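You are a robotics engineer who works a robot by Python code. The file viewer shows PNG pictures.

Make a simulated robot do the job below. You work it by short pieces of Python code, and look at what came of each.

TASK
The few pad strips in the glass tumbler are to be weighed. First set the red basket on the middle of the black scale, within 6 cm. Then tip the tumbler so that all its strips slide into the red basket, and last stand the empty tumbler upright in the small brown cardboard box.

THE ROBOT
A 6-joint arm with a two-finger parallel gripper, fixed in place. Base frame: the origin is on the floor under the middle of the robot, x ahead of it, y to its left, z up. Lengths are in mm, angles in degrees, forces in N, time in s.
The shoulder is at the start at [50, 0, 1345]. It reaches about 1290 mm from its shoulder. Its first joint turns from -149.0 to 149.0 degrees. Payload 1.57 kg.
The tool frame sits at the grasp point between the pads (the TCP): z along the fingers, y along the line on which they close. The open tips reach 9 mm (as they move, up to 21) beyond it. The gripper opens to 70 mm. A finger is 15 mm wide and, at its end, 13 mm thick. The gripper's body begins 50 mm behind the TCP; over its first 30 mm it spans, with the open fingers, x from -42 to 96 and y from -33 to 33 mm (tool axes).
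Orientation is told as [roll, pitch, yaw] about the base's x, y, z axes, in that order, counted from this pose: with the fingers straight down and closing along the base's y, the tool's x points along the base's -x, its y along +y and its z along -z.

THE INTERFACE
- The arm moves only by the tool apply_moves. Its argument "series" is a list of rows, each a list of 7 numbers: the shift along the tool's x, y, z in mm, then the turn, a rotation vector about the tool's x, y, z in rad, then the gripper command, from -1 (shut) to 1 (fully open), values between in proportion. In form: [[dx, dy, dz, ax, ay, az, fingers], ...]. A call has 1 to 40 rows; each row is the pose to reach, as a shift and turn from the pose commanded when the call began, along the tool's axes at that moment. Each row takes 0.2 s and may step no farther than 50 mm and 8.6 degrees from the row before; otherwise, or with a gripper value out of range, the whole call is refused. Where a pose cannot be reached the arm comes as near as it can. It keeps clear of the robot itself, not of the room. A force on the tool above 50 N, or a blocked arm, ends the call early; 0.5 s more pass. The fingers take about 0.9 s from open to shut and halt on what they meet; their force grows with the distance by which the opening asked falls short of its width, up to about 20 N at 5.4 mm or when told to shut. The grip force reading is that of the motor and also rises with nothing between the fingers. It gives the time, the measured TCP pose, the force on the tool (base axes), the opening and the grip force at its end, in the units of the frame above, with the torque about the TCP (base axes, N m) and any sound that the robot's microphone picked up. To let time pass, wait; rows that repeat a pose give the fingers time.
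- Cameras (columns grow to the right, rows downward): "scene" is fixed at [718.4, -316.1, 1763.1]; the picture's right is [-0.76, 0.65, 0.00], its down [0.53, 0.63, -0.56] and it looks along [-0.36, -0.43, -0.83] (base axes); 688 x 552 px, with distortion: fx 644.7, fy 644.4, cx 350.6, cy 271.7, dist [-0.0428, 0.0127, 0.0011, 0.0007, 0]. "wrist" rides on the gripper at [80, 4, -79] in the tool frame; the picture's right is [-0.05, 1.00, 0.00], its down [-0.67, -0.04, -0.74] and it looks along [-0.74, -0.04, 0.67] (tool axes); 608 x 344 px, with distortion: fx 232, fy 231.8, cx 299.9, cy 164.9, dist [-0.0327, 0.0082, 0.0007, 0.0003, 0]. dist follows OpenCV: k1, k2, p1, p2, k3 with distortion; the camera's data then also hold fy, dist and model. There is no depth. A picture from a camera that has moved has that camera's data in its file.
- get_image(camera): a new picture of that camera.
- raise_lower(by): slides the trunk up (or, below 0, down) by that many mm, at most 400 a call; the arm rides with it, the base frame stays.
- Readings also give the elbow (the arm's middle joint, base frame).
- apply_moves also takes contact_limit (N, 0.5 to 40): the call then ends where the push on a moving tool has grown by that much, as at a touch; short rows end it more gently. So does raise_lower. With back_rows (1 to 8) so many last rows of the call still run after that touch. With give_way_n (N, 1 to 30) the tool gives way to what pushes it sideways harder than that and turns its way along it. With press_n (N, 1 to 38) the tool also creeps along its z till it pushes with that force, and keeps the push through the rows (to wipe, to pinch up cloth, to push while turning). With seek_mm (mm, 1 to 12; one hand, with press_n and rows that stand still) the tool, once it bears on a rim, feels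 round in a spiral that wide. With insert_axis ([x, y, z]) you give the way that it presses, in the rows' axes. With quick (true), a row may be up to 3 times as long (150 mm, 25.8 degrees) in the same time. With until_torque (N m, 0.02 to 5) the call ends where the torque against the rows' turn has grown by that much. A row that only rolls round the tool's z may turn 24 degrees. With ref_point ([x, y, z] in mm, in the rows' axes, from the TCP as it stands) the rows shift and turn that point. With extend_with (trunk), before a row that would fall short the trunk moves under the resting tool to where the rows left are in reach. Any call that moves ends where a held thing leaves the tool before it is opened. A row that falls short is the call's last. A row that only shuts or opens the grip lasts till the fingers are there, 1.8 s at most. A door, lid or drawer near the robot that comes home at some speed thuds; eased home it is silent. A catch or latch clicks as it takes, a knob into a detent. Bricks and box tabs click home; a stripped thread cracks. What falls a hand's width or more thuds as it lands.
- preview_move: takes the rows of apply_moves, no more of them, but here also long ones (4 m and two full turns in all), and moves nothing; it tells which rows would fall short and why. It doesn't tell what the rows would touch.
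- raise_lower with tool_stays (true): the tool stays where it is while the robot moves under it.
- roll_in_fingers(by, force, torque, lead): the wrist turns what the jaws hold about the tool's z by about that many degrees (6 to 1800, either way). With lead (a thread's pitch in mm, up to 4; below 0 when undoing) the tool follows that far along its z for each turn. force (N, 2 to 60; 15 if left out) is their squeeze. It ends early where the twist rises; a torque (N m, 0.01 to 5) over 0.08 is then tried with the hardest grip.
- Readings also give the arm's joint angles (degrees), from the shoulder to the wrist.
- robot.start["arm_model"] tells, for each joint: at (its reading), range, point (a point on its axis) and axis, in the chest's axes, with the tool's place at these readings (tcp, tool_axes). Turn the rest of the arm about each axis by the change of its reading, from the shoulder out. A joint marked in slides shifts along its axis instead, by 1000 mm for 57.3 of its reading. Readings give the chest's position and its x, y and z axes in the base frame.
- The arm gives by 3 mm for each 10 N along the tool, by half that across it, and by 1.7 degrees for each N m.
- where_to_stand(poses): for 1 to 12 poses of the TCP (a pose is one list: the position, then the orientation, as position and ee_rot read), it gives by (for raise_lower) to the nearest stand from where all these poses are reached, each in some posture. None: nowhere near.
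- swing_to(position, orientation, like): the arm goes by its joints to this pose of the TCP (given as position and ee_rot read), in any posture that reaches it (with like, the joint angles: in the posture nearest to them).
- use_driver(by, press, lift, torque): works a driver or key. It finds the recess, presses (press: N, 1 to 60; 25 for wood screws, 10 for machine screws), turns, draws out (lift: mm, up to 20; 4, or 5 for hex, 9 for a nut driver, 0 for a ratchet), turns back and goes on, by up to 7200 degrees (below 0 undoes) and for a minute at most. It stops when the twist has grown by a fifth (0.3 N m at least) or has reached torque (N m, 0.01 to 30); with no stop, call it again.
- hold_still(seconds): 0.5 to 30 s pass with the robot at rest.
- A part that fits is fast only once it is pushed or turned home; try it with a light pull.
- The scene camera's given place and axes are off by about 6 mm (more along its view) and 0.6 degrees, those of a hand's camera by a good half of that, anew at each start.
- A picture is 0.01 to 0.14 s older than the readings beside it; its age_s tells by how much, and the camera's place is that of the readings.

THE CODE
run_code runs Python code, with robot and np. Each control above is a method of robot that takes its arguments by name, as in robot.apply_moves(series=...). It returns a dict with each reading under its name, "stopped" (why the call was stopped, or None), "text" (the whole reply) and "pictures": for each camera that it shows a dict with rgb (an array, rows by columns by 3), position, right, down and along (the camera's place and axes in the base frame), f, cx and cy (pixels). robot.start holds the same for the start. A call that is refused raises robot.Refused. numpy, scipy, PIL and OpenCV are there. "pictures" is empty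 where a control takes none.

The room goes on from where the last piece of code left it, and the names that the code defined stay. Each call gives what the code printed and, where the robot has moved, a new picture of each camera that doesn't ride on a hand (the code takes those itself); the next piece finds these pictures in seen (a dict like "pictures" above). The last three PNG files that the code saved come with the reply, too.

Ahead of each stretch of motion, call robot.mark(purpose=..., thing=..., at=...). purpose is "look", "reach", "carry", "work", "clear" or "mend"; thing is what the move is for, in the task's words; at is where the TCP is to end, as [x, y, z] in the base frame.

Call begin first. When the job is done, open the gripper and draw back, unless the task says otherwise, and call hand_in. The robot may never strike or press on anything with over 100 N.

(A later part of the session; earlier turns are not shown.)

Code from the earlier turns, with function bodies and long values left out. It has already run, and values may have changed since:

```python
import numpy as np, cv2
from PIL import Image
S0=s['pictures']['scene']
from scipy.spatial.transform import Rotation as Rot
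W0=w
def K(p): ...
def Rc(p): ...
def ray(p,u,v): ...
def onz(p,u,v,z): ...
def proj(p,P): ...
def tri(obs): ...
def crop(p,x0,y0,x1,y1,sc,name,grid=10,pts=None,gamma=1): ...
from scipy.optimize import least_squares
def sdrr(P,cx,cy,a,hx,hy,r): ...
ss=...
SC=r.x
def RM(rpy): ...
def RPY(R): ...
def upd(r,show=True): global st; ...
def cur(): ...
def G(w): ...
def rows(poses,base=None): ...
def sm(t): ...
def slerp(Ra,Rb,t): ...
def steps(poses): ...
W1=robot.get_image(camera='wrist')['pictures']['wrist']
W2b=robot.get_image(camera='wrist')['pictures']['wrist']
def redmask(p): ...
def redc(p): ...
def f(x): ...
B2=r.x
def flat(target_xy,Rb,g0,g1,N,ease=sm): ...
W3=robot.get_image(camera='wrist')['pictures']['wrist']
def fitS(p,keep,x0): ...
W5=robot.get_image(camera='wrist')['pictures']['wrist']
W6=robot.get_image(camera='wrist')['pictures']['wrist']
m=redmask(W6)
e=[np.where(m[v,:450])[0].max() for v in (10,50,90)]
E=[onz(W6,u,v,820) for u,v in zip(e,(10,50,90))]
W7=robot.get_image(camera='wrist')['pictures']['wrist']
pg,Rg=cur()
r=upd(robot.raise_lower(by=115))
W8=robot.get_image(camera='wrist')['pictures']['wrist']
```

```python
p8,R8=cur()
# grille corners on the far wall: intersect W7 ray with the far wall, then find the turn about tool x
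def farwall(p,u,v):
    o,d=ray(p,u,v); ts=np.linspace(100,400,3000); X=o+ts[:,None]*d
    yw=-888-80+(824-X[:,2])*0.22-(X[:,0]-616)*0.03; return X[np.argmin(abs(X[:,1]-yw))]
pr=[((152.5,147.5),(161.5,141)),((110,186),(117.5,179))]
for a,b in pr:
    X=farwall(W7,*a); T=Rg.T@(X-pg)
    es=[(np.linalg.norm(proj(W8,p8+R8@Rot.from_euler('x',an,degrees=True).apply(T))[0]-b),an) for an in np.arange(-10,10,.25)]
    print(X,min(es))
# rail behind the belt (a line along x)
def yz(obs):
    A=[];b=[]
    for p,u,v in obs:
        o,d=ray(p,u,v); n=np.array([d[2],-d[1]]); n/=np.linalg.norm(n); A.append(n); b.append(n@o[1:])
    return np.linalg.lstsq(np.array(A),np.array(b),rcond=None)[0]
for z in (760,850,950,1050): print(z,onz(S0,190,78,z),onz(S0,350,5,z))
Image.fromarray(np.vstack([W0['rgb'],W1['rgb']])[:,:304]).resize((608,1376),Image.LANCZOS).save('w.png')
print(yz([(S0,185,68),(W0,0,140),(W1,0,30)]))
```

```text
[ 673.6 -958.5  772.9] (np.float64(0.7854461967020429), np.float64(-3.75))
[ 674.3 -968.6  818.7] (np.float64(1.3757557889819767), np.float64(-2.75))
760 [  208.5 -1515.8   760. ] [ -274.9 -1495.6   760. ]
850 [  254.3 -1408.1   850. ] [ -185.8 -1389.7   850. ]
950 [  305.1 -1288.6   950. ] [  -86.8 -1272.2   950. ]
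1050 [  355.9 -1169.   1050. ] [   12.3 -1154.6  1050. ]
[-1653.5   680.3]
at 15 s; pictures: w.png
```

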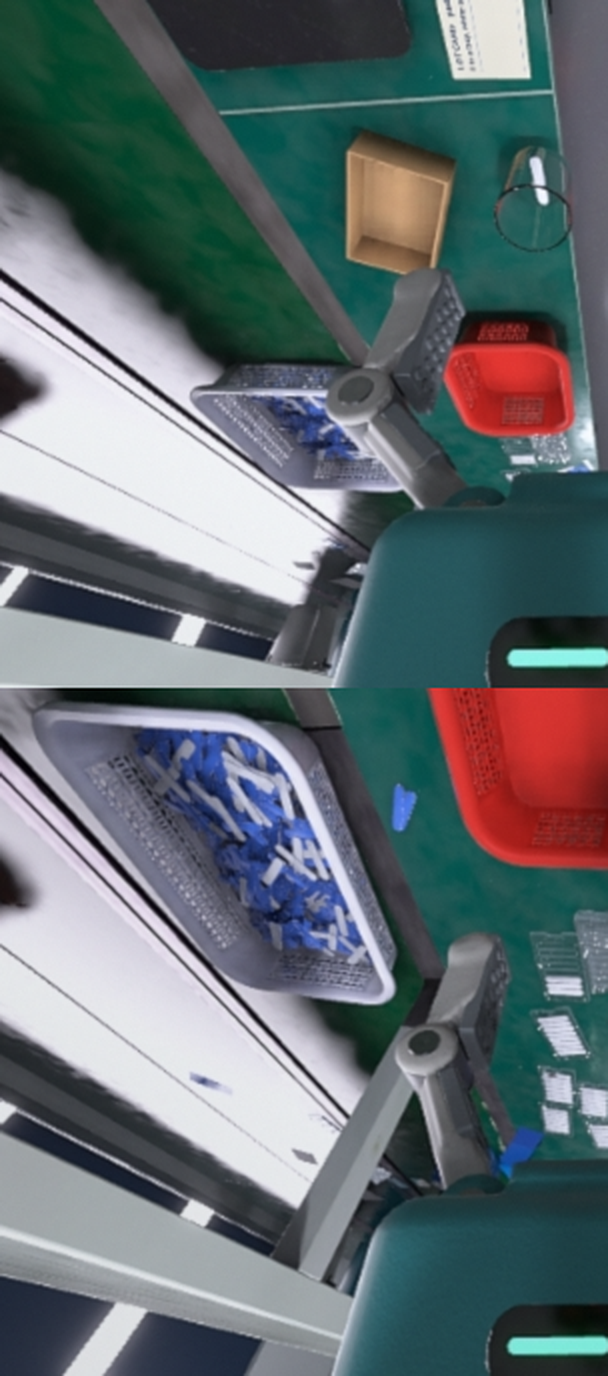

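```python
P=flat([69,-841],RM([-13.7,0,-0.2]),-1,-1,20); print(steps(P),P[-1][0])
pv=robot.preview_move(series=rows(P))['text']; print(pv)
assert pv.startswith('every')
robot.mark(purpose='carry',thing='red basket',at=[69,-841,837])
r=upd(robot.apply_moves(series=rows(P)))
W9=robot.get_image(camera='wrist')['pictures']['wrist']; S9=robot.get_image(camera='scene')['pictures']['scene']
if r['stopped'] is None and np.linalg.norm(np.array(r['position'][:2])-[69,-841])<6:
    r=upd(robot.raise_lower(by=-80))
W10=robot.get_image(camera='wrist')['pictures']['wrist']
Image.fromarray(np.vstack([W9['rgb'],W10['rgb']])).resize((1216,1376),Image.LANCZOS).save('w.png')
```

```text
(np.float64(41.1), np.float64(0.3)) [  69.  -841.   938.4]
would fall short: row 14, 15, 16, 17, 18, 19, 20 (row 14: the arm can't take that pose from this posture; short by 25.0 mm and 0.0 degrees; no clear posture reaches the last pose from here; it does with the tool turned by [30.0, 0.0, 0.0] degrees about the base axes; with extend_with the robot looks for a place from which the rows are in reach)
Traceback (most recent call last):
  File "code17", line 4, in <module>
    assert pv.startswith('every')
           ~~~~~~~~~~~~~^^^^^^^^^
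AssertionError
at 15 s; pictures: scene
```

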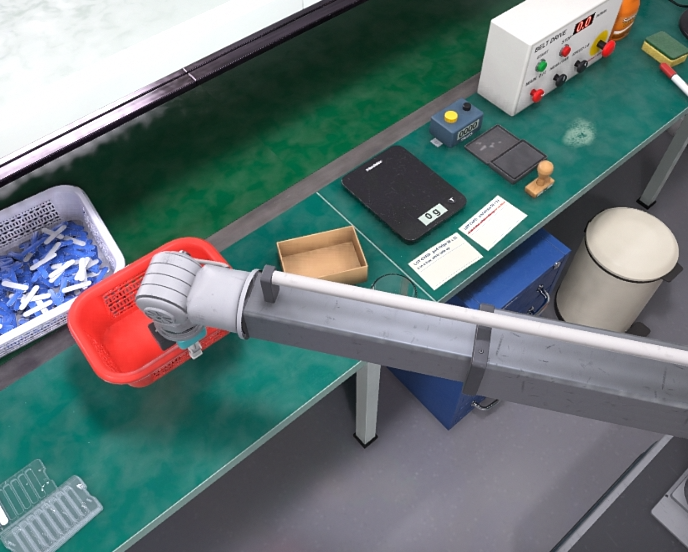

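```python
def off(P,dz,ramp=True):
    n=len(P); return [(p+np.array([0,0,dz*(sm((i+1)/n) if ramp else 1)]),R,g) for i,(p,R,g) in enumerate(P)]
for dz in (-8,-6,-4,-3,-2,-1,1,2,3,4,6,8): print(dz,robot.preview_move(series=rows(off(P,dz)))['text'][:70])
p0,Ra=cur()
print([(dz,robot.preview_move(series=rows([(p0+[0,0,dz],Ra,-1)]))['text'][:5]) for dz in range(-7,8)])
```

```text
-8 would fall short: row 9, 10, 11, 12, 13, 14, 15, 17, 18, 19, 20 (row 9
-6 would fall short: row 11, 19, 20 (row 11: the arm can't take that pose
-4 every row is in reach
-3 every row is in reach
-2 every row is in reach
-1 would fall short: row 16, 17, 18, 19 (row 16: the arm can't take that 
1 would fall short: row 13, 14, 15, 16, 17, 18, 19, 20 (row 13: the arm 
2 would fall short: row 12, 13, 14, 15, 16, 17, 18, 19, 20 (row 12: the 
3 would fall short: row 11, 12, 13, 14, 15, 16, 17, 18, 19, 20 (row 11: 
4 would fall short: row 10, 11, 12, 13, 14, 15, 16, 17, 18, 19, 20 (row 
6 would fall short: row 8, 9, 10, 11, 12, 13, 14, 15, 16, 17, 18, 19, 20
8 would fall short: row 8, 9, 10, 11, 12, 13, 14, 15, 16, 17, 18, 19, 20
[(-7, 'would'), (-6, 'would'), (-5, 'would'), (-4, 'would'), (-3, 'every'), (-2, 'every'), (-1, 'every'), (0, 'every'), (1, 'every'), (2, 'every'), (3, 'would'), (4, 'would'), (5, 'would'), (6, 'would'), (7, 'would')]
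at 15 s; pictures: scene
```

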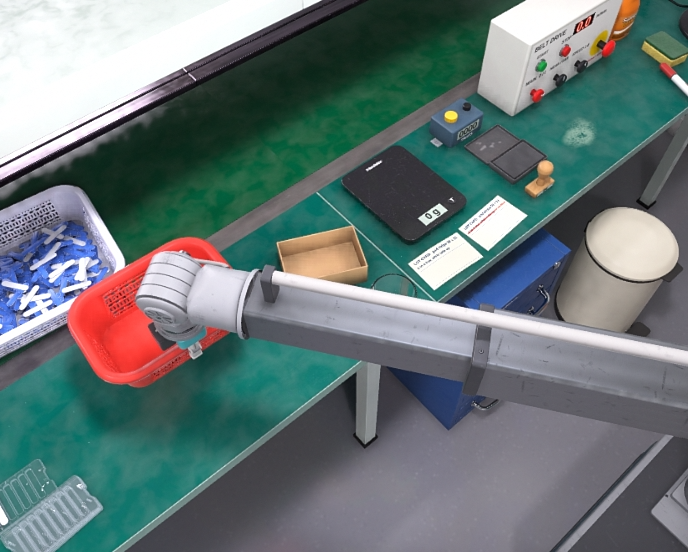

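```python
import re
def short(P):
    t=robot.preview_move(series=rows(P))['text']
    if t.startswith('every'): return []
    return [int(x)-1 for x in re.findall(r'\d+',t.split('(')[0])]
def tune(P,rng=9,verbose=True):
    dzs=np.arange(-rng,rng+.1,1.); ok=np.ones((len(dzs),len(P)),bool)
    for k,dz in enumerate(dzs): ok[k,short(off(P,dz,False))]=False
    c=np.array([dzs[ok[:,i]].mean() if ok[:,i].any() else np.nan for i in range(len(P))])
    if verbose: print('trim',c,'band',ok.sum(0))
    i=np.arange(len(P)); g=~np.isnan(c); c=np.interp(i,i[g],c[g]); c=np.convolve(np.r_[c[0],c,c[-1]],[.25,.5,.25],'valid')
    Q=[(p+[0,0,d],R,gr) for (p,R,gr),d in zip(P,c)]
    return Q
P=tune(P); s_=short(P); print(s_); assert not s_
robot.mark(purpose='carry',thing='red basket',at=[69,-841,837])
r=upd(robot.apply_moves(series=rows(P)))
W9=robot.get_image(camera='wrist')['pictures']['wrist']; S9=robot.get_image(camera='scene')['pictures']['scene']
if r['stopped'] is None and np.linalg.norm(np.array(r['position'][:2])-[69,-841])<7:
    r=upd(robot.raise_lower(by=-80))
W10=robot.get_image(camera='wrist')['pictures']['wrist']
Image.fromarray(np.vstack([W9['rgb'],W10['rgb']])).resize((1216,1376),Image.LANCZOS).save('w.png')
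```

```text
trim [ 0.   0.   0.   0.   0.5  0.5  0.  -1.   0.  -1.  -1.  -1.  -2.  -3.5
 -3.  -4.5 -4.  -4.  -3.5 -3. ] band [5 5 5 5 6 6 5 5 5 5 5 5 5 6 5 6 5 5 6 5]
[]
clock: 18.6
position: [126.3, -838.6, 937.0]
ee_rot: [-13.2, 0.2, -0.5]
ft_force: [0.4, -0.4, -1.0]
ft_torque: [0.06, 0.01, 0.0]
gripper_width: 15.1
grip_force: 19.7
joint angles: [84.5, 0.0, 9.2, 9.2, -1.6, -76.9, -83.9]
elbow: [118.8, -699.1, 1119.2]
out of reach, approached as far as the arm can: row 17 (row 17: the arm can't take that pose from this posture; short by 23.0 mm and 0.0 degrees)
joints allow a turn about the tool's z of: [250.0, -80.0]
trunk travel left (down, up): [-614.0, 356.0]
chest position: [-0.4, -1.3, 1117.6]
chest axes: [[1.0, -0.0001, 0.0], [0.0001, 1.0, 0.0001], [0.0, -0.0001, 1.0]]
at 19 s; pictures: scene, w.png
```

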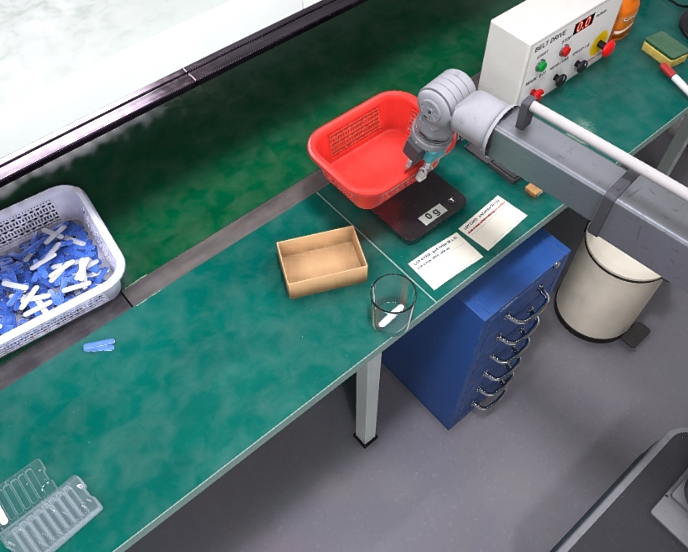

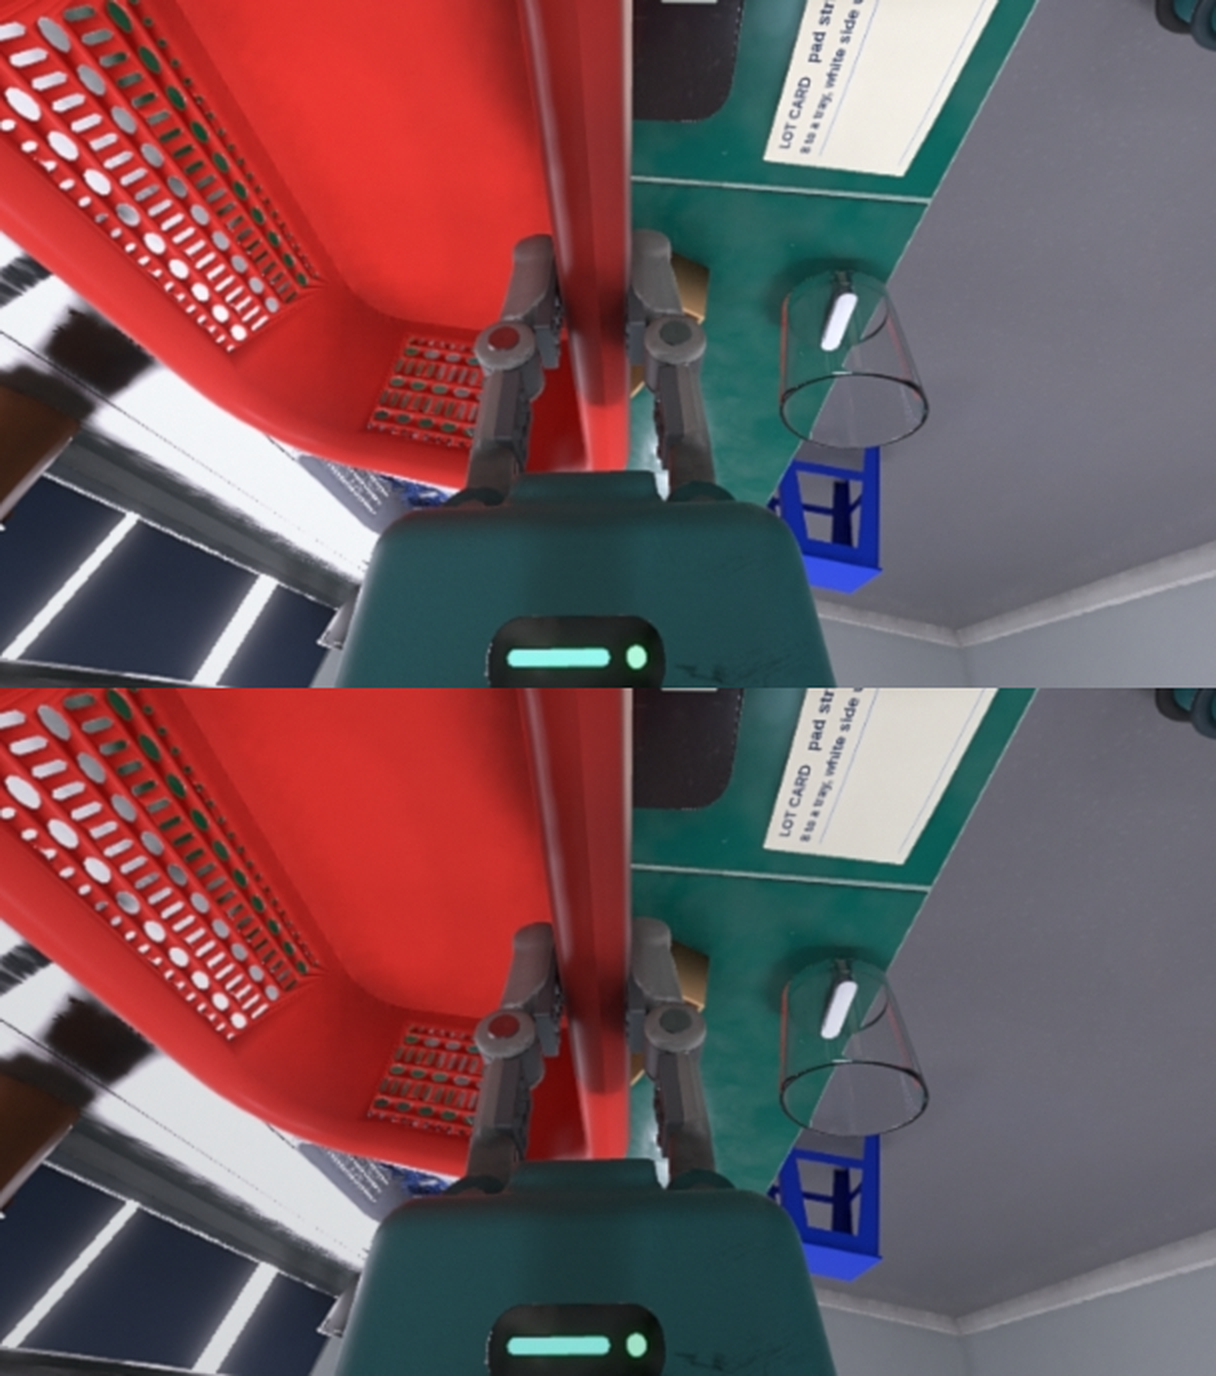

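```python
P=tune(flat([69,-841],RM([-13.7,0,-0.2]),-1,-1,4)); s_=short(P); print(s_); assert not s_
robot.mark(purpose='carry',thing='red basket',at=[69,-841,837])
r=upd(robot.apply_moves(series=rows(P)))
W10=robot.get_image(camera='wrist')['pictures']['wrist']
if r['stopped'] is None and np.linalg.norm(np.array(r['position'][:2])-[69,-841])<7:
    r=upd(robot.raise_lower(by=-82))
W11=robot.get_image(camera='wrist')['pictures']['wrist']
Image.fromarray(np.vstack([W10['rgb'],W11['rgb']])).resize((1216,1376),Image.LANCZOS).save('w.png')
```

```text
trim [-0.5 -1.  -0.5 -0.5] band [6 5 6 6]
[]
clock: 19.8
position: [69.0, -840.4, 939.2]
ee_rot: [-13.8, 0.2, 0.0]
ft_force: [0.2, 0.6, -1.2]
ft_torque: [0.09, 0.04, -0.01]
gripper_width: 15.1
grip_force: 19.8
joint angles: [88.6, 0.0, 9.1, 9.1, -0.5, -76.2, -88.6]
elbow: [64.5, -696.7, 1121.5]
joints allow a turn about the tool's z of: [260.0, -80.0]
trunk travel left (down, up): [-614.0, 356.0]
chest position: [-0.3, -1.3, 1118.1]
chest axes: [[1.0, -0.0001, -0.0001], [0.0001, 1.0, 0.0001], [0.0001, -0.0001, 1.0]]
clock: 21.2
position: [69.3, -839.4, 856.9]
ee_rot: [-13.8, 0.1, 0.0]
ft_force: [0.6, 0.3, -1.3]
ft_torque: [0.1, 0.0, 0.0]
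gripper_width: 15.1
grip_force: 19.7
joint angles: [88.6, 0.0, 9.1, 9.1, -0.5, -76.2, -88.6]
elbow: [68.4, -695.9, 1039.6]
trunk travel left (down, up): [-532.0, 438.0]
chest position: [-0.2, 0.3, 1036.8]
chest axes: [[1.0, -0.0001, 0.0001], [0.0001, 1.0, 0.0001], [-0.0001, -0.0001, 1.0]]
at 21 s; pictures: scene, w.png
```

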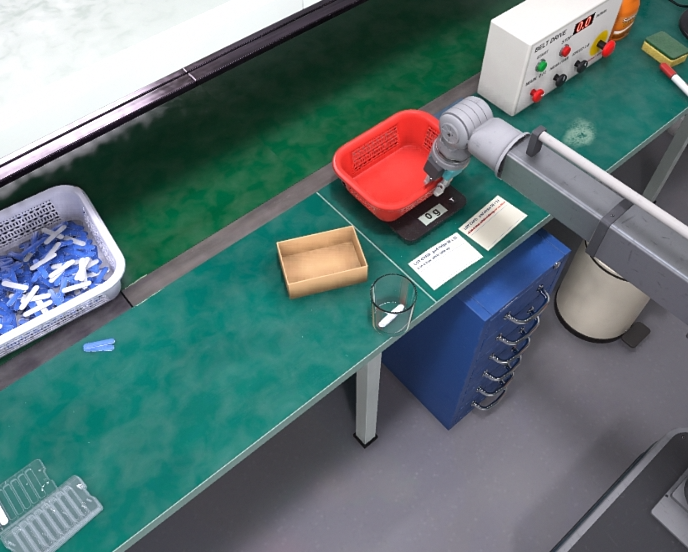

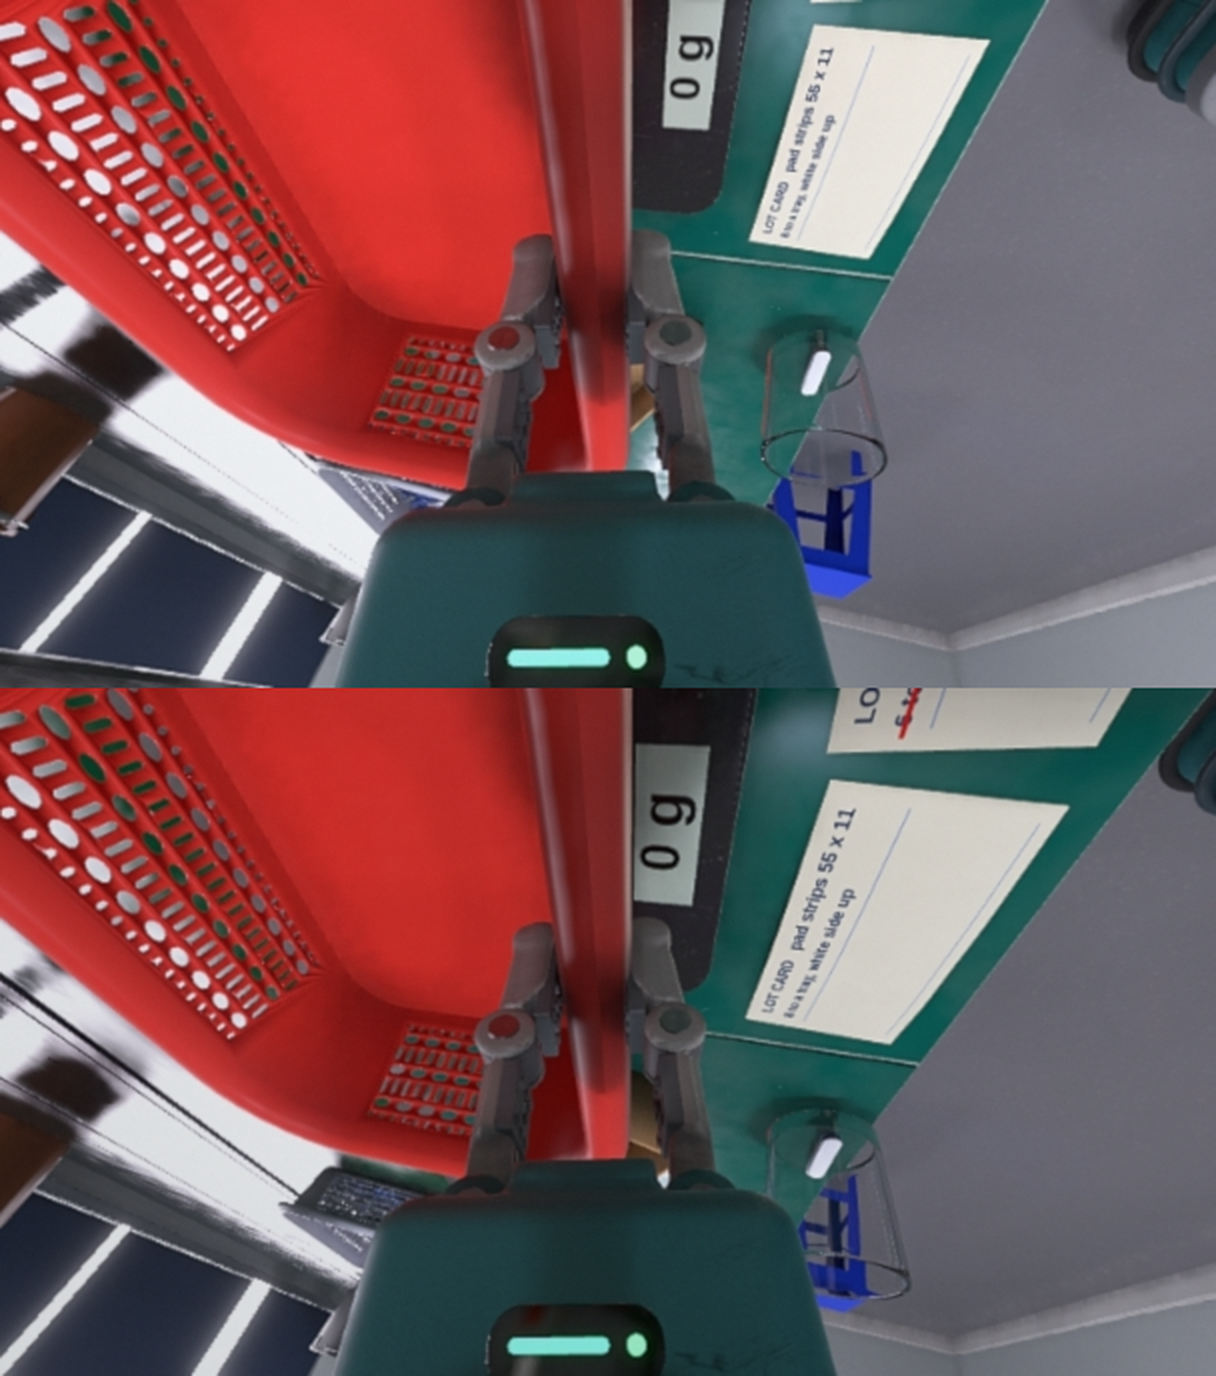

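```python
robot.mark(purpose='carry',thing='red basket',at=[69,-840,837])
r=upd(robot.raise_lower(by=-24,contact_limit=2.0))
W12=robot.get_image(camera='wrist')['pictures']['wrist']
Image.fromarray(W12['rgb']).resize((1216,688),Image.LANCZOS).save('w.png')
crop(W9,375,120,480,235,10,'a.png')
```

```text
clock: 23.1
position: [67.6, -839.6, 839.5]
ee_rot: [-13.8, 0.2, 0.0]
ft_force: [0.5, -0.2, -1.3]
ft_torque: [0.08, -0.01, -0.01]
gripper_width: 15.1
grip_force: 19.8
joint angles: [88.6, 0.0, 9.1, 9.1, -0.5, -76.2, -88.6]
elbow: [67.3, -694.3, 1018.8]
trunk travel left (down, up): [-515.0, 455.0]
chest position: [0.9, -0.1, 1020.2]
chest axes: [[1.0, 0.0, 0.0001], [0.0, 1.0, -0.0002], [-0.0001, 0.0002, 1.0]]
stopped: the force on the tool changed by as much as was asked; the commanded pose is now the measured one
at 23 s; pictures: scene, w.png, a.png
```

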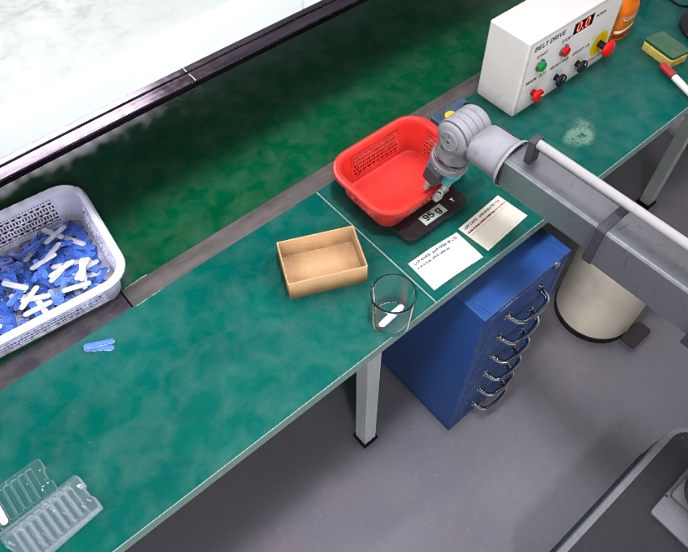

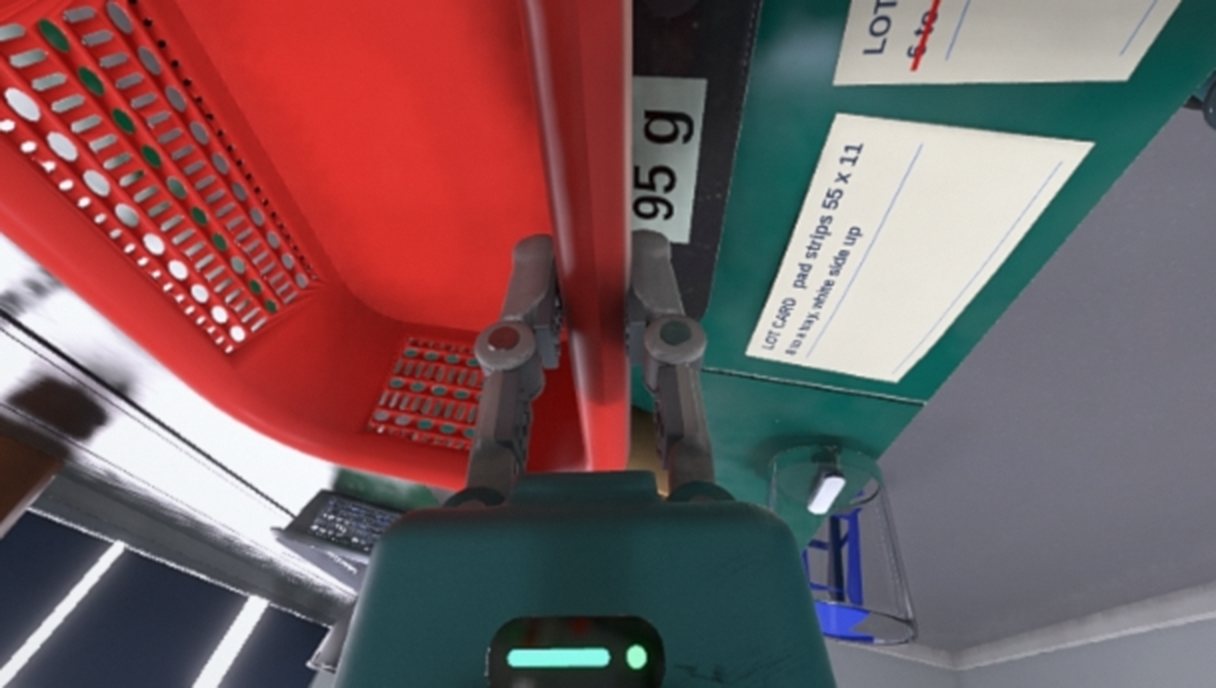

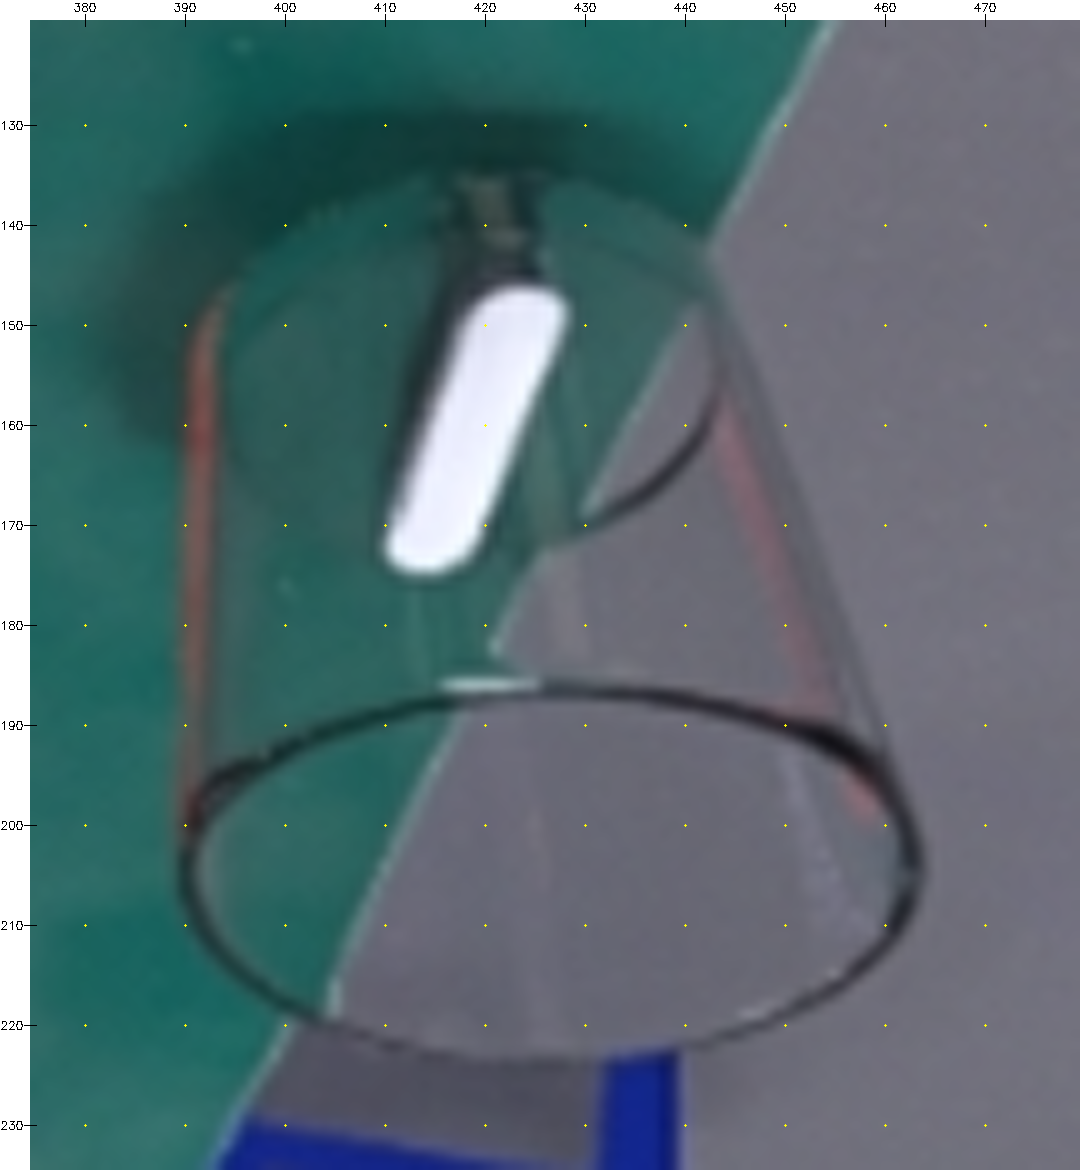

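```python
robot.mark(purpose='clear',thing='red basket',at=[68,-840,895])
r=upd(robot.apply_moves(series=[[0,0,0,0,0,0,G(40)]]),False)
r=upd(robot.raise_lower(by=55))
W13=robot.get_image(camera='wrist')['pictures']['wrist']; S13=robot.get_image(camera='scene')['pictures']['scene']
Image.fromarray(W13['rgb']).resize((1216,688),Image.LANCZOS).save('w.png')
crop(W10,370,150,460,255,10,'a.png')
crop(W13,370,175,465,285,10,'b.png')
```

```text
clock: 25.1
position: [68.6, -841.0, 893.4]
ee_rot: [-13.7, 0.3, -0.1]
ft_force: [0.9, 0.4, -0.1]
ft_torque: [0.0, 0.01, 0.01]
gripper_width: 39.8
grip_force: 0.0
joint angles: [88.7, 0.0, 9.1, 9.1, -0.5, -76.3, -88.6]
elbow: [66.1, -699.6, 1075.3]
trunk travel left (down, up): [-570.0, 400.0]
chest position: [-0.1, 0.8, 1074.9]
chest axes: [[1.0, 0.0, 0.0001], [0.0, 1.0, 0.0], [-0.0001, 0.0, 1.0]]
at 25 s; pictures: scene, w.png, a.png, b.png
```

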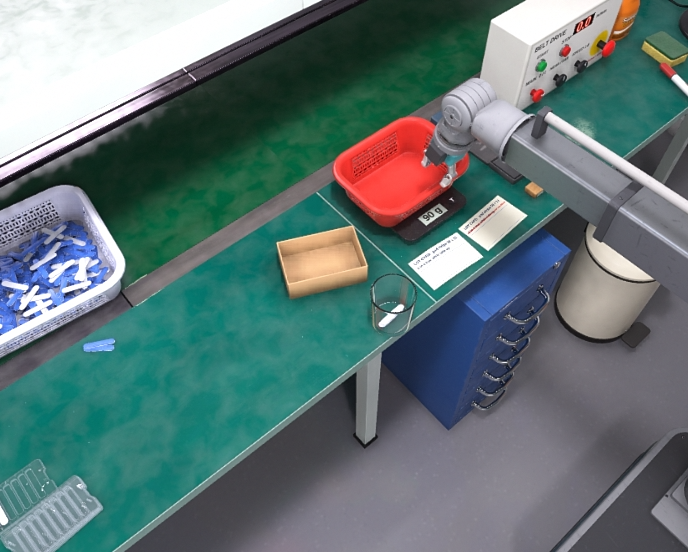

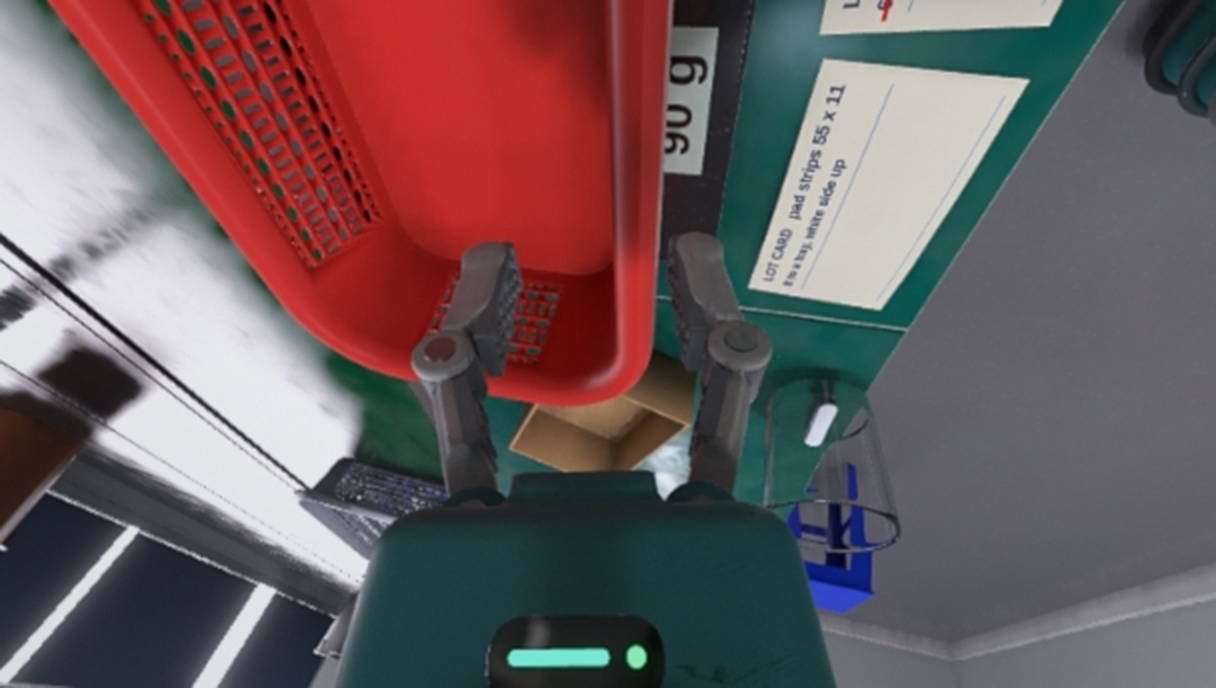

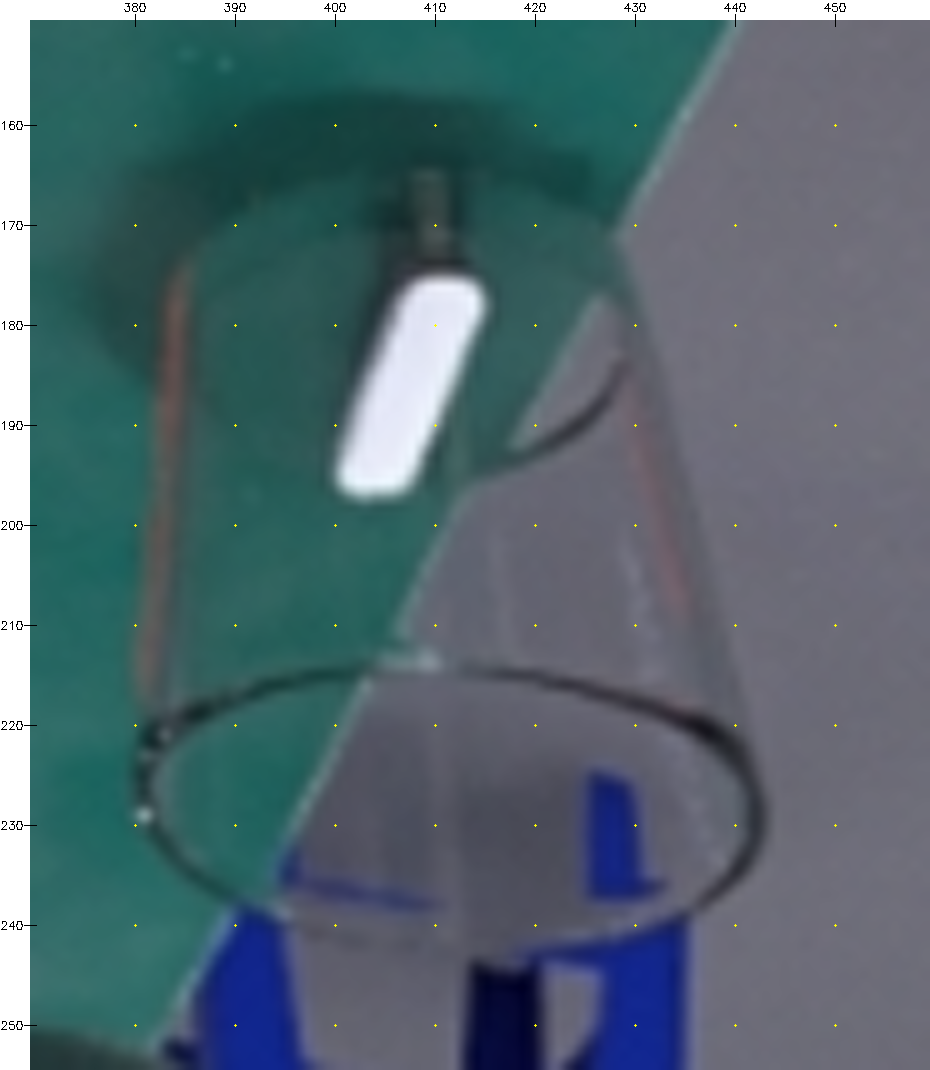

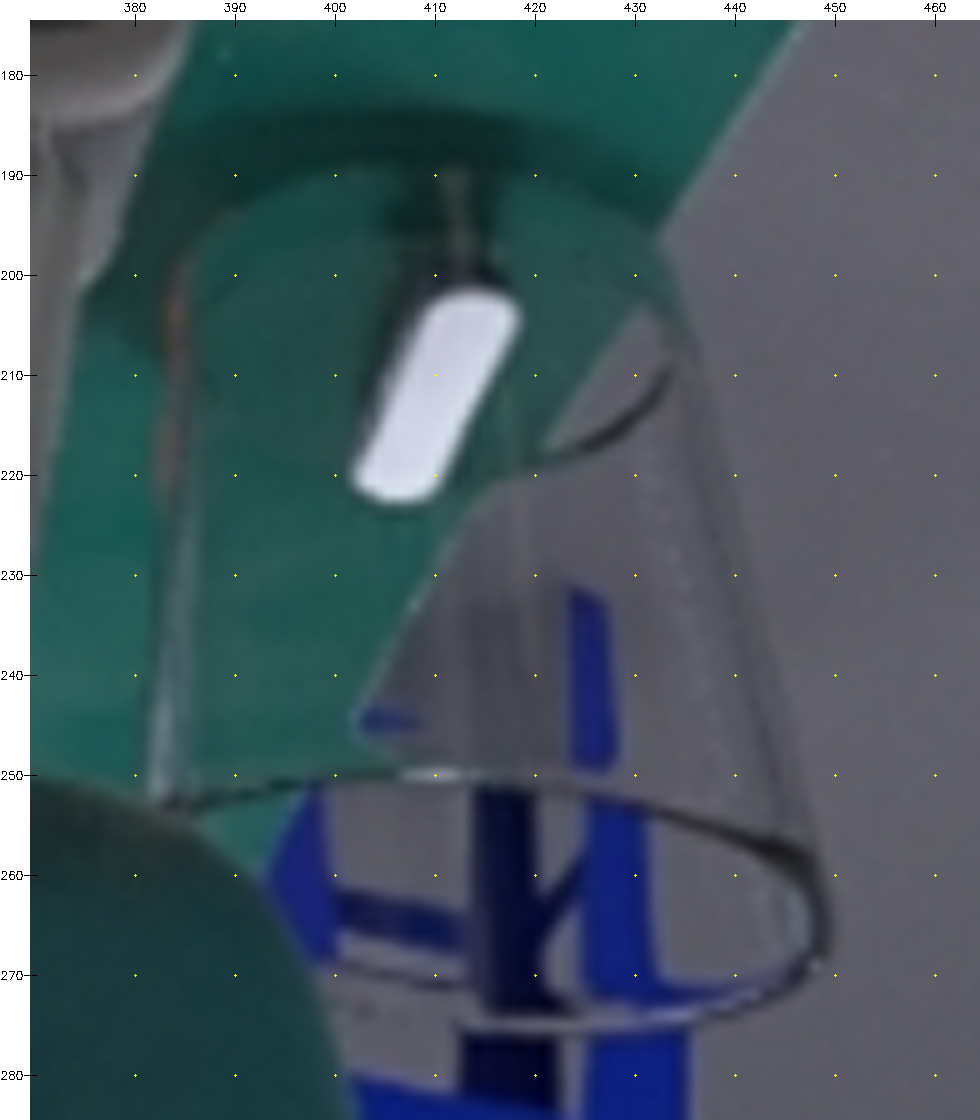

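```python
def sub(p,u,v,win=4):
    g=cv2.cvtColor(p['rgb'],cv2.COLOR_RGB2GRAY); c=np.array([[[u,v]]],np.float32)
    return tuple(cv2.cornerSubPix(g,c,(win,win),(-1,-1),(3,40,.001))[0,0])
def h(u,v): return (u/2-.25,v/2-.25)
PT={
'card1':[(S0,407.5,263.3),(W0,226.3,39),(W9,*h(763,160)),(W10,*h(749,241)),(W11,*h(745,1019-688)),(W12,*h(745,356)),(W13,*h(747,289))],
'card2':[(S0,433.8,290),(W0,265,39),(W9,*h(904,176)),(W10,*h(871,259)),(W11,*h(892,1045-688)),(W12,*h(899,383)),(W13,*h(882,310))],
'card3':[(S0,456.5,231.7),(W10,*h(814,26)),(W11,*h(830,780-688)),(W12,*h(835,113)),(W13,*h(823,59))],
'card4':[(S0,483,256.3),(W10,*h(990,41)),(W11,*h(1070,805-688)),(W12,*h(1094,143)),(W13,*h(1030,79))]}
PT={k:[(p,*sub(p,u,v)) for p,u,v in o] for k,o in PT.items()}
PT['lnear']=[(S0,436,301.5),(W0,276,45.3),(W9,*h(931,201)),(W10,*h(892,277)),(W11,*h(918,1065-688)),(W13,*h(906,328))]
PT['lfar']=[(S0,316,191.5),(W0,109,56)]
PT['boxA']=[(S0,352.5,225.7),(W0,173.5,75)]
PT['boxB']=[(S0,367,265.3),(W0,223.3,91),(W13,*h(688,424))]
PT['boxC']=[(S0,276.5,242.5),(W0,173,129),(W13,*h(510,446))]
PT['s1']=[(S0,402.5,304.5),(W0,266.7,77.5),(W9,424.3,146),(W10,411.5,175),(W13,414.5,201)]
PT['s2']=[(S0,379,326),(W0,271.8,102.3),(W9,413.5,175),(W10,403.3,197.3),(W13,405.3,222.7)]
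PT['sp']=[(W3,285.3,52.5),(W5,336.3,55),(W6,*h(663,178))]
PT['tray']=[(W3,271.3,211),(W5,294.5,215),(W2b,250,215)]
RIM=[(W9,q) for q in [(390.3,205),(394,214),(404,219.6),(420,223),(445,220.7),(458,213.5),(462.7,204),(459,195),(445,188.3),(428,186.6),(410,188.8),(397,194.5)]]+[(W10,q) for q in [(381,226),(385,234.3),(390,237.7),(438,237),(442.5,229.5),(438,221),(425,216),(412,214.4),(396,215.8),(385,220)]]+[(W13,q) for q in [(388,252.3),(400,250.3),(422,251.3),(440,256),(448.5,264),(442,271.8),(428,274.8),(416,275)]]+[(W0,q) for q in [(247.3,106),(266,92.2),(285.2,110),(268,125),(252.3,118.7),(280,120.7),(279.7,98),(252.5,96)]]+[(S0,q) for q in [(370.6,292),(393,273.3),(415.8,292),(394,312.2),(376.5,279.5),(409.5,279.5),(409.7,306.5),(377.5,306.5)]]
def cor(p,x):
    q=dict(p); y=x[:6] if p['f']>500 else x[6:12]; R=Rc(p); u,_,vt=np.linalg.svd(R); R=u@vt
    q['position']=np.array(p['position'])+R@y[:3]; R=R@Rot.from_rotvec(np.radians(y[3:])).as_matrix()
    q['right'],q['down'],q['along']=R.T; return q
names=list(PT); X0=np.concatenate([tri(PT[k])[0] for k in names]); ang=np.linspace(0,2*np.pi,721)
def rimres(p,q,c):
    C=proj(p,np.c_[c[0]+c[3]*np.cos(ang),c[1]+c[3]*np.sin(ang),np.full(len(ang),c[2])]); i=np.argmin(np.linalg.norm(C[:-1]-q,axis=1)); t=C[i+1]-C[i]; t/=np.linalg.norm(t); d=np.array(q)-C[i]; return d[0]*t[1]-d[1]*t[0]
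def f(x):
    res=list(x[:3]/5)+list(x[3:6]/.45)+list(x[6:9]/2.5)+list(x[9:12]/.3)
    for i,k in enumerate(names):
        for p,u,v in PT[k]: res+=list((proj(cor(p,x),x[16+3*i:19+3*i])[0]-[u,v])/.8)
    res+=[rimres(cor(p,x),q,x[12:16])/1.2 for p,q in RIM]
    return res
r_=least_squares(f,np.r_[np.zeros(12),287,-717,843,38,X0],loss='soft_l1'); CX=r_.x
print(np.round(CX[:12],2).tolist(),'rim',CX[12:16],np.std(r_.fun))
for i,k in enumerate(names): print(k,CX[16+3*i:19+3*i])
Sc=cor(S13,CX)
print('boxD',onz(Sc,288.5,284,800))
c=np.array([q for q in redc(S13)[::3] if q[1]<178 and q[0]<432 or (q[0]<350) or (q[0]>466)])
r2=least_squares(lambda x:[sdrr(onz(Sc,*q,841),*x,*B2[3:6]) for q in c],[70,-925,0],loss='cauchy',f_scale=3); print('basket',r2.x[:2],np.degrees(r2.x[2]))
r3=least_squares(lambda x:[sdrr(onz(Sc,*q,769),*x) for q in ss],SC[:6]); print('scale',r3.x)
```

```text
[-0.19, -0.09, -0.92, 0.06, -0.25, 0.16, -0.35, 1.06, -0.81, 0.18, 0.04, -0.09] rim [ 288.8 -720.6  843.    38.4] 0.48475626575964736
card1 [ 181.1 -791.2  752.6]
card2 [ 185.5 -715.7  752.4]
card3 [  54.2 -784.5  757. ]
card4 [  59.7 -708.8  753.2]
lnear [ 199.5 -695.5  751.3]
lfar [  199.6 -1051.4   749.3]
boxA [ 226.2 -901.9  799.7]
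boxB [ 266.7 -813.1  801.5]
boxC [ 360.4 -964.1  799.9]
s1 [ 259.  -722.7  769.7]
s2 [ 320.  -718.3  767.5]
sp [ 626.3 -795.   746.8]
tray [ 927.7 -864.4  742.5]
boxD [ 399.5 -874.2  800. ]
basket [  73.9 -936.5] 0.45320886795689086
scale [  71.7 -924.7    0.    84.7  110.9   24.6]
at 25 s; pictures: none, as the robot has not moved
```

```python
def RT(th,yaw=0): # hand tipped toward -x by th; closing axis in the tipping plane
    return Rot.from_euler('z',yaw,degrees=True).as_matrix()@Rot.from_euler('y',th,degrees=True).as_matrix()@RM([0,0,-90])
print(RT(-4)[:,2]*100,RT(90)[:,2],RPY(RT(-4)))
P=flat([251.3,-720.6],RT(-4),G(40),G(40),17); print(steps(P),P[-1][0],short(P))
robot.mark(purpose='reach',thing='glass tumbler',at=[251,-721,836])
r=upd(robot.swing_to(position=P[-1][0].tolist(),orientation=RPY(RT(-4)).tolist(),like=[75,0,7.5,7.5,4,-89,15]))
W14=robot.get_image(camera='wrist')['pictures']['wrist']
def circ(c,rad,z,n=36): a=np.linspace(0,2*np.pi,n,endpoint=False); return np.c_[c[0]+rad*np.cos(a),c[1]+rad*np.sin(a),np.full(n,z)]
crop(cor(W14,CX),220,0,480,200,5,'w.png',pts=circ(CX[12:14],CX[15],CX[14]))
```

```text
[  7.    0.  -99.8] [-1.  0. -0.] [  4.   0. -90.]
(np.float64(19.7), np.float64(8.0)) [ 251.3 -720.6  888.6] []
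clock: 28.4
position: [252.2, -721.0, 888.8]
ee_rot: [3.8, -0.1, -90.0]
ft_force: [0.4, 0.4, 0.2]
ft_torque: [-0.01, 0.0, 0.05]
gripper_width: 39.8
grip_force: 0.1
joint angles: [75.3, 0.0, 7.6, 7.6, 3.7, -89.0, 14.7]
elbow: [214.6, -626.2, 1077.8]
trunk travel left (down, up): [-570.0, 400.0]
chest position: [0.3, 0.1, 1073.8]
chest axes: [[1.0, 0.0, -0.0001], [0.0, 1.0, 0.0], [0.0001, 0.0, 1.0]]
at 28 s; pictures: scene, w.png
```

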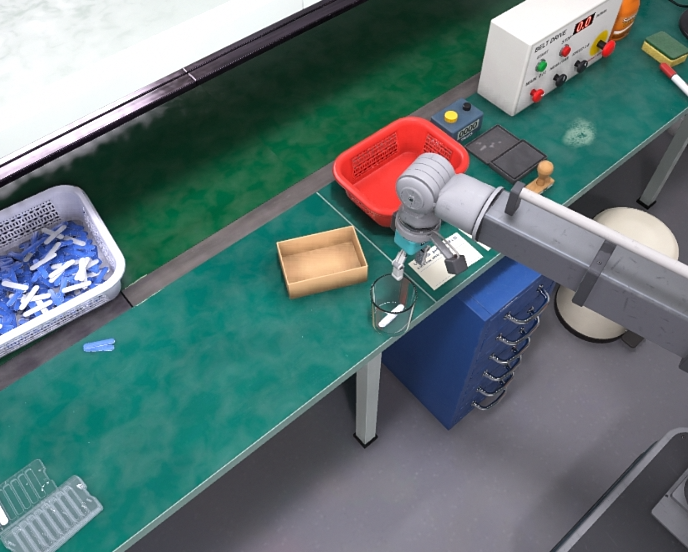

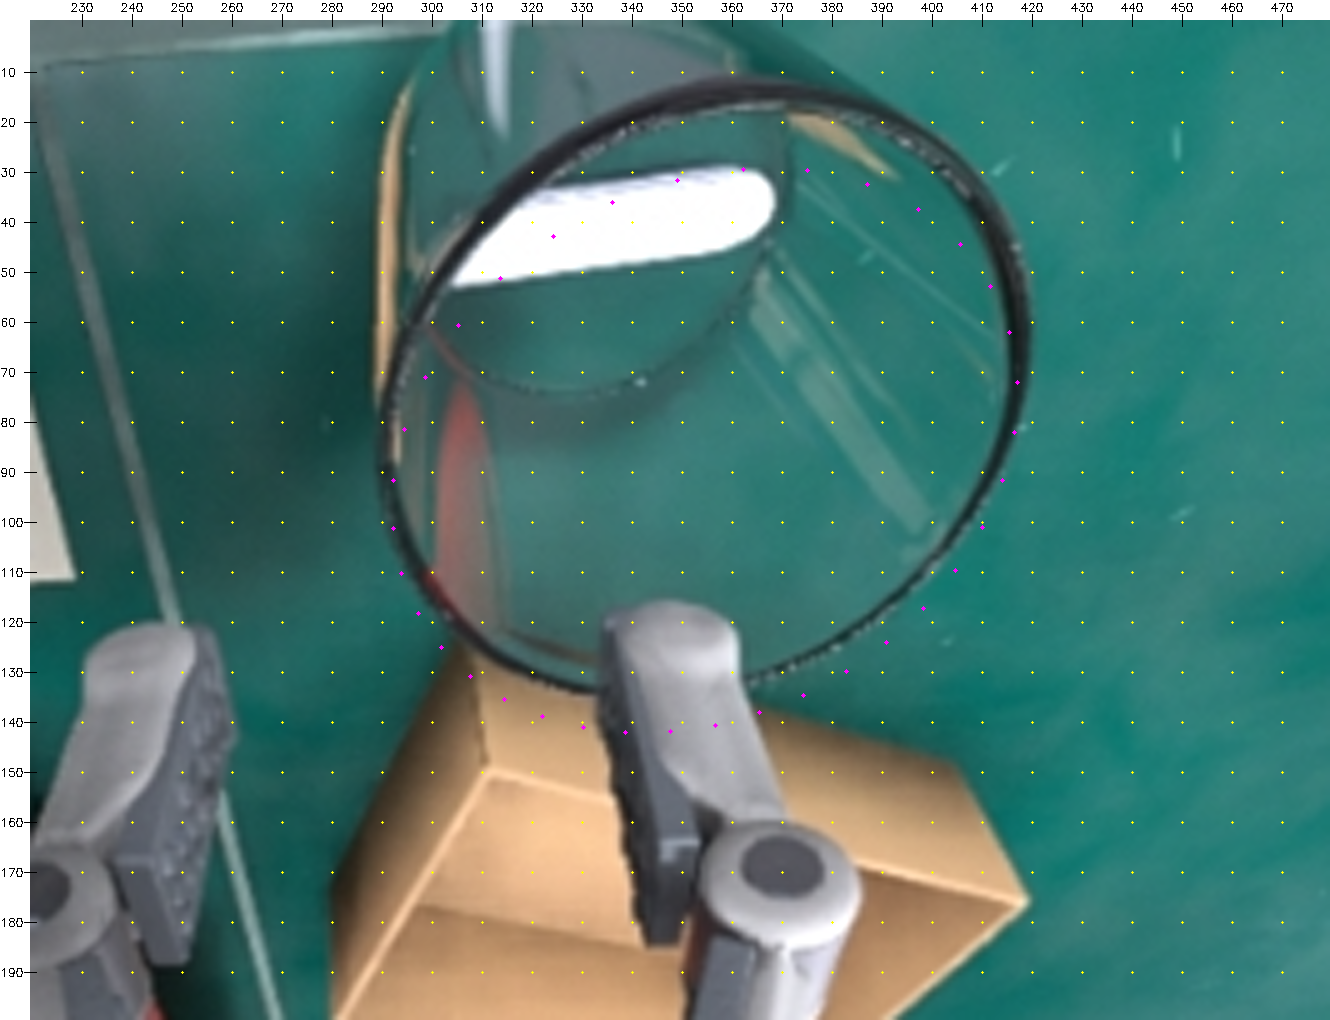

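```python
R14=[(W14,q) for q in [(290.7,88),(294,104),(305,122),(320,131.5),(370,129),(390,117.3),(408,96),(416.5,75),(417.3,58),(411,37),(395,20.5),(367,14),(340,19.5),(320,32),(303,51),(294,69)]]
for z in (838,841,843,846):
    r_=least_squares(lambda c:[np.linalg.norm(onz(cor(p,CX),*q,z)[:2]-c[:2])-c[2] for p,q in R14],[288,-715,38]); print(z,r_.x,np.std(r_.fun))
RIM+=R14
PT['card1'].append((W14,228.7,111.7)); PT['boxB'].append((W14,311.3,149.5)); PT['boxD']=[(S0,288.5,284),(W14,419,176)]
PT['boxB0']=[(S0,366.5,280.5),(W0,227.5,79.5)]; PT['lnear'].append((W14,222,8.5))
names=list(PT); X0=np.concatenate([tri(PT[k])[0] for k in names])
r_=least_squares(f,np.r_[CX[:16],X0],loss='soft_l1'); CY=r_.x
print(np.round(CY[:12],2).tolist(),'rim',CY[12:16],np.std(r_.fun))
for i,k in enumerate(names): print(k,CY[16+3*i:19+3*i])
r_=least_squares(lambda c:[np.linalg.norm(onz(cor(p,CY),*q,CY[14])[:2]-c[:2])-c[2] for p,q in R14],[288,-715,38]); print(r_.x)
```

```text
838 [ 289.3 -716.7   39.5] 0.3959202914083778
841 [ 288.4 -715.    38.6] 0.3868603323041469
843 [ 287.8 -713.8   38. ] 0.38082035956806143
846 [ 287.  -712.1   37.1] 0.37176040046376807
[0.06, 1.48, -2.04, -0.03, -0.23, 0.23, 2.7, 3.92, 0.27, 0.26, 0.13, -0.06] rim [ 291.4 -717.   843.3   38.3] 0.5119022308955983
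card1 [ 183.4 -787.5  753.2]
card2 [ 188.2 -712.1  752.8]
card3 [  57.1 -780.8  756.9]
card4 [  62.4 -705.   753.4]
lnear [ 202.9 -691.5  750.9]
lfar [  202.1 -1047.2   749.8]
boxA [ 228.7 -898.   800.2]
boxB [ 268.8 -809.1  801.5]
boxC [ 362.7 -960.2  800.2]
s1 [ 261.6 -719.   770. ]
s2 [ 322.6 -714.6  767.9]
sp [ 629.  -791.6  747.6]
tray [ 930.7 -860.9  742.5]
boxD [ 401.4 -871.1  799.7]
boxB0 [ 269.2 -809.5  752.2]
[ 291.3 -717.2   38.3]
at 28 s; pictures: none, as the robot has not moved
```

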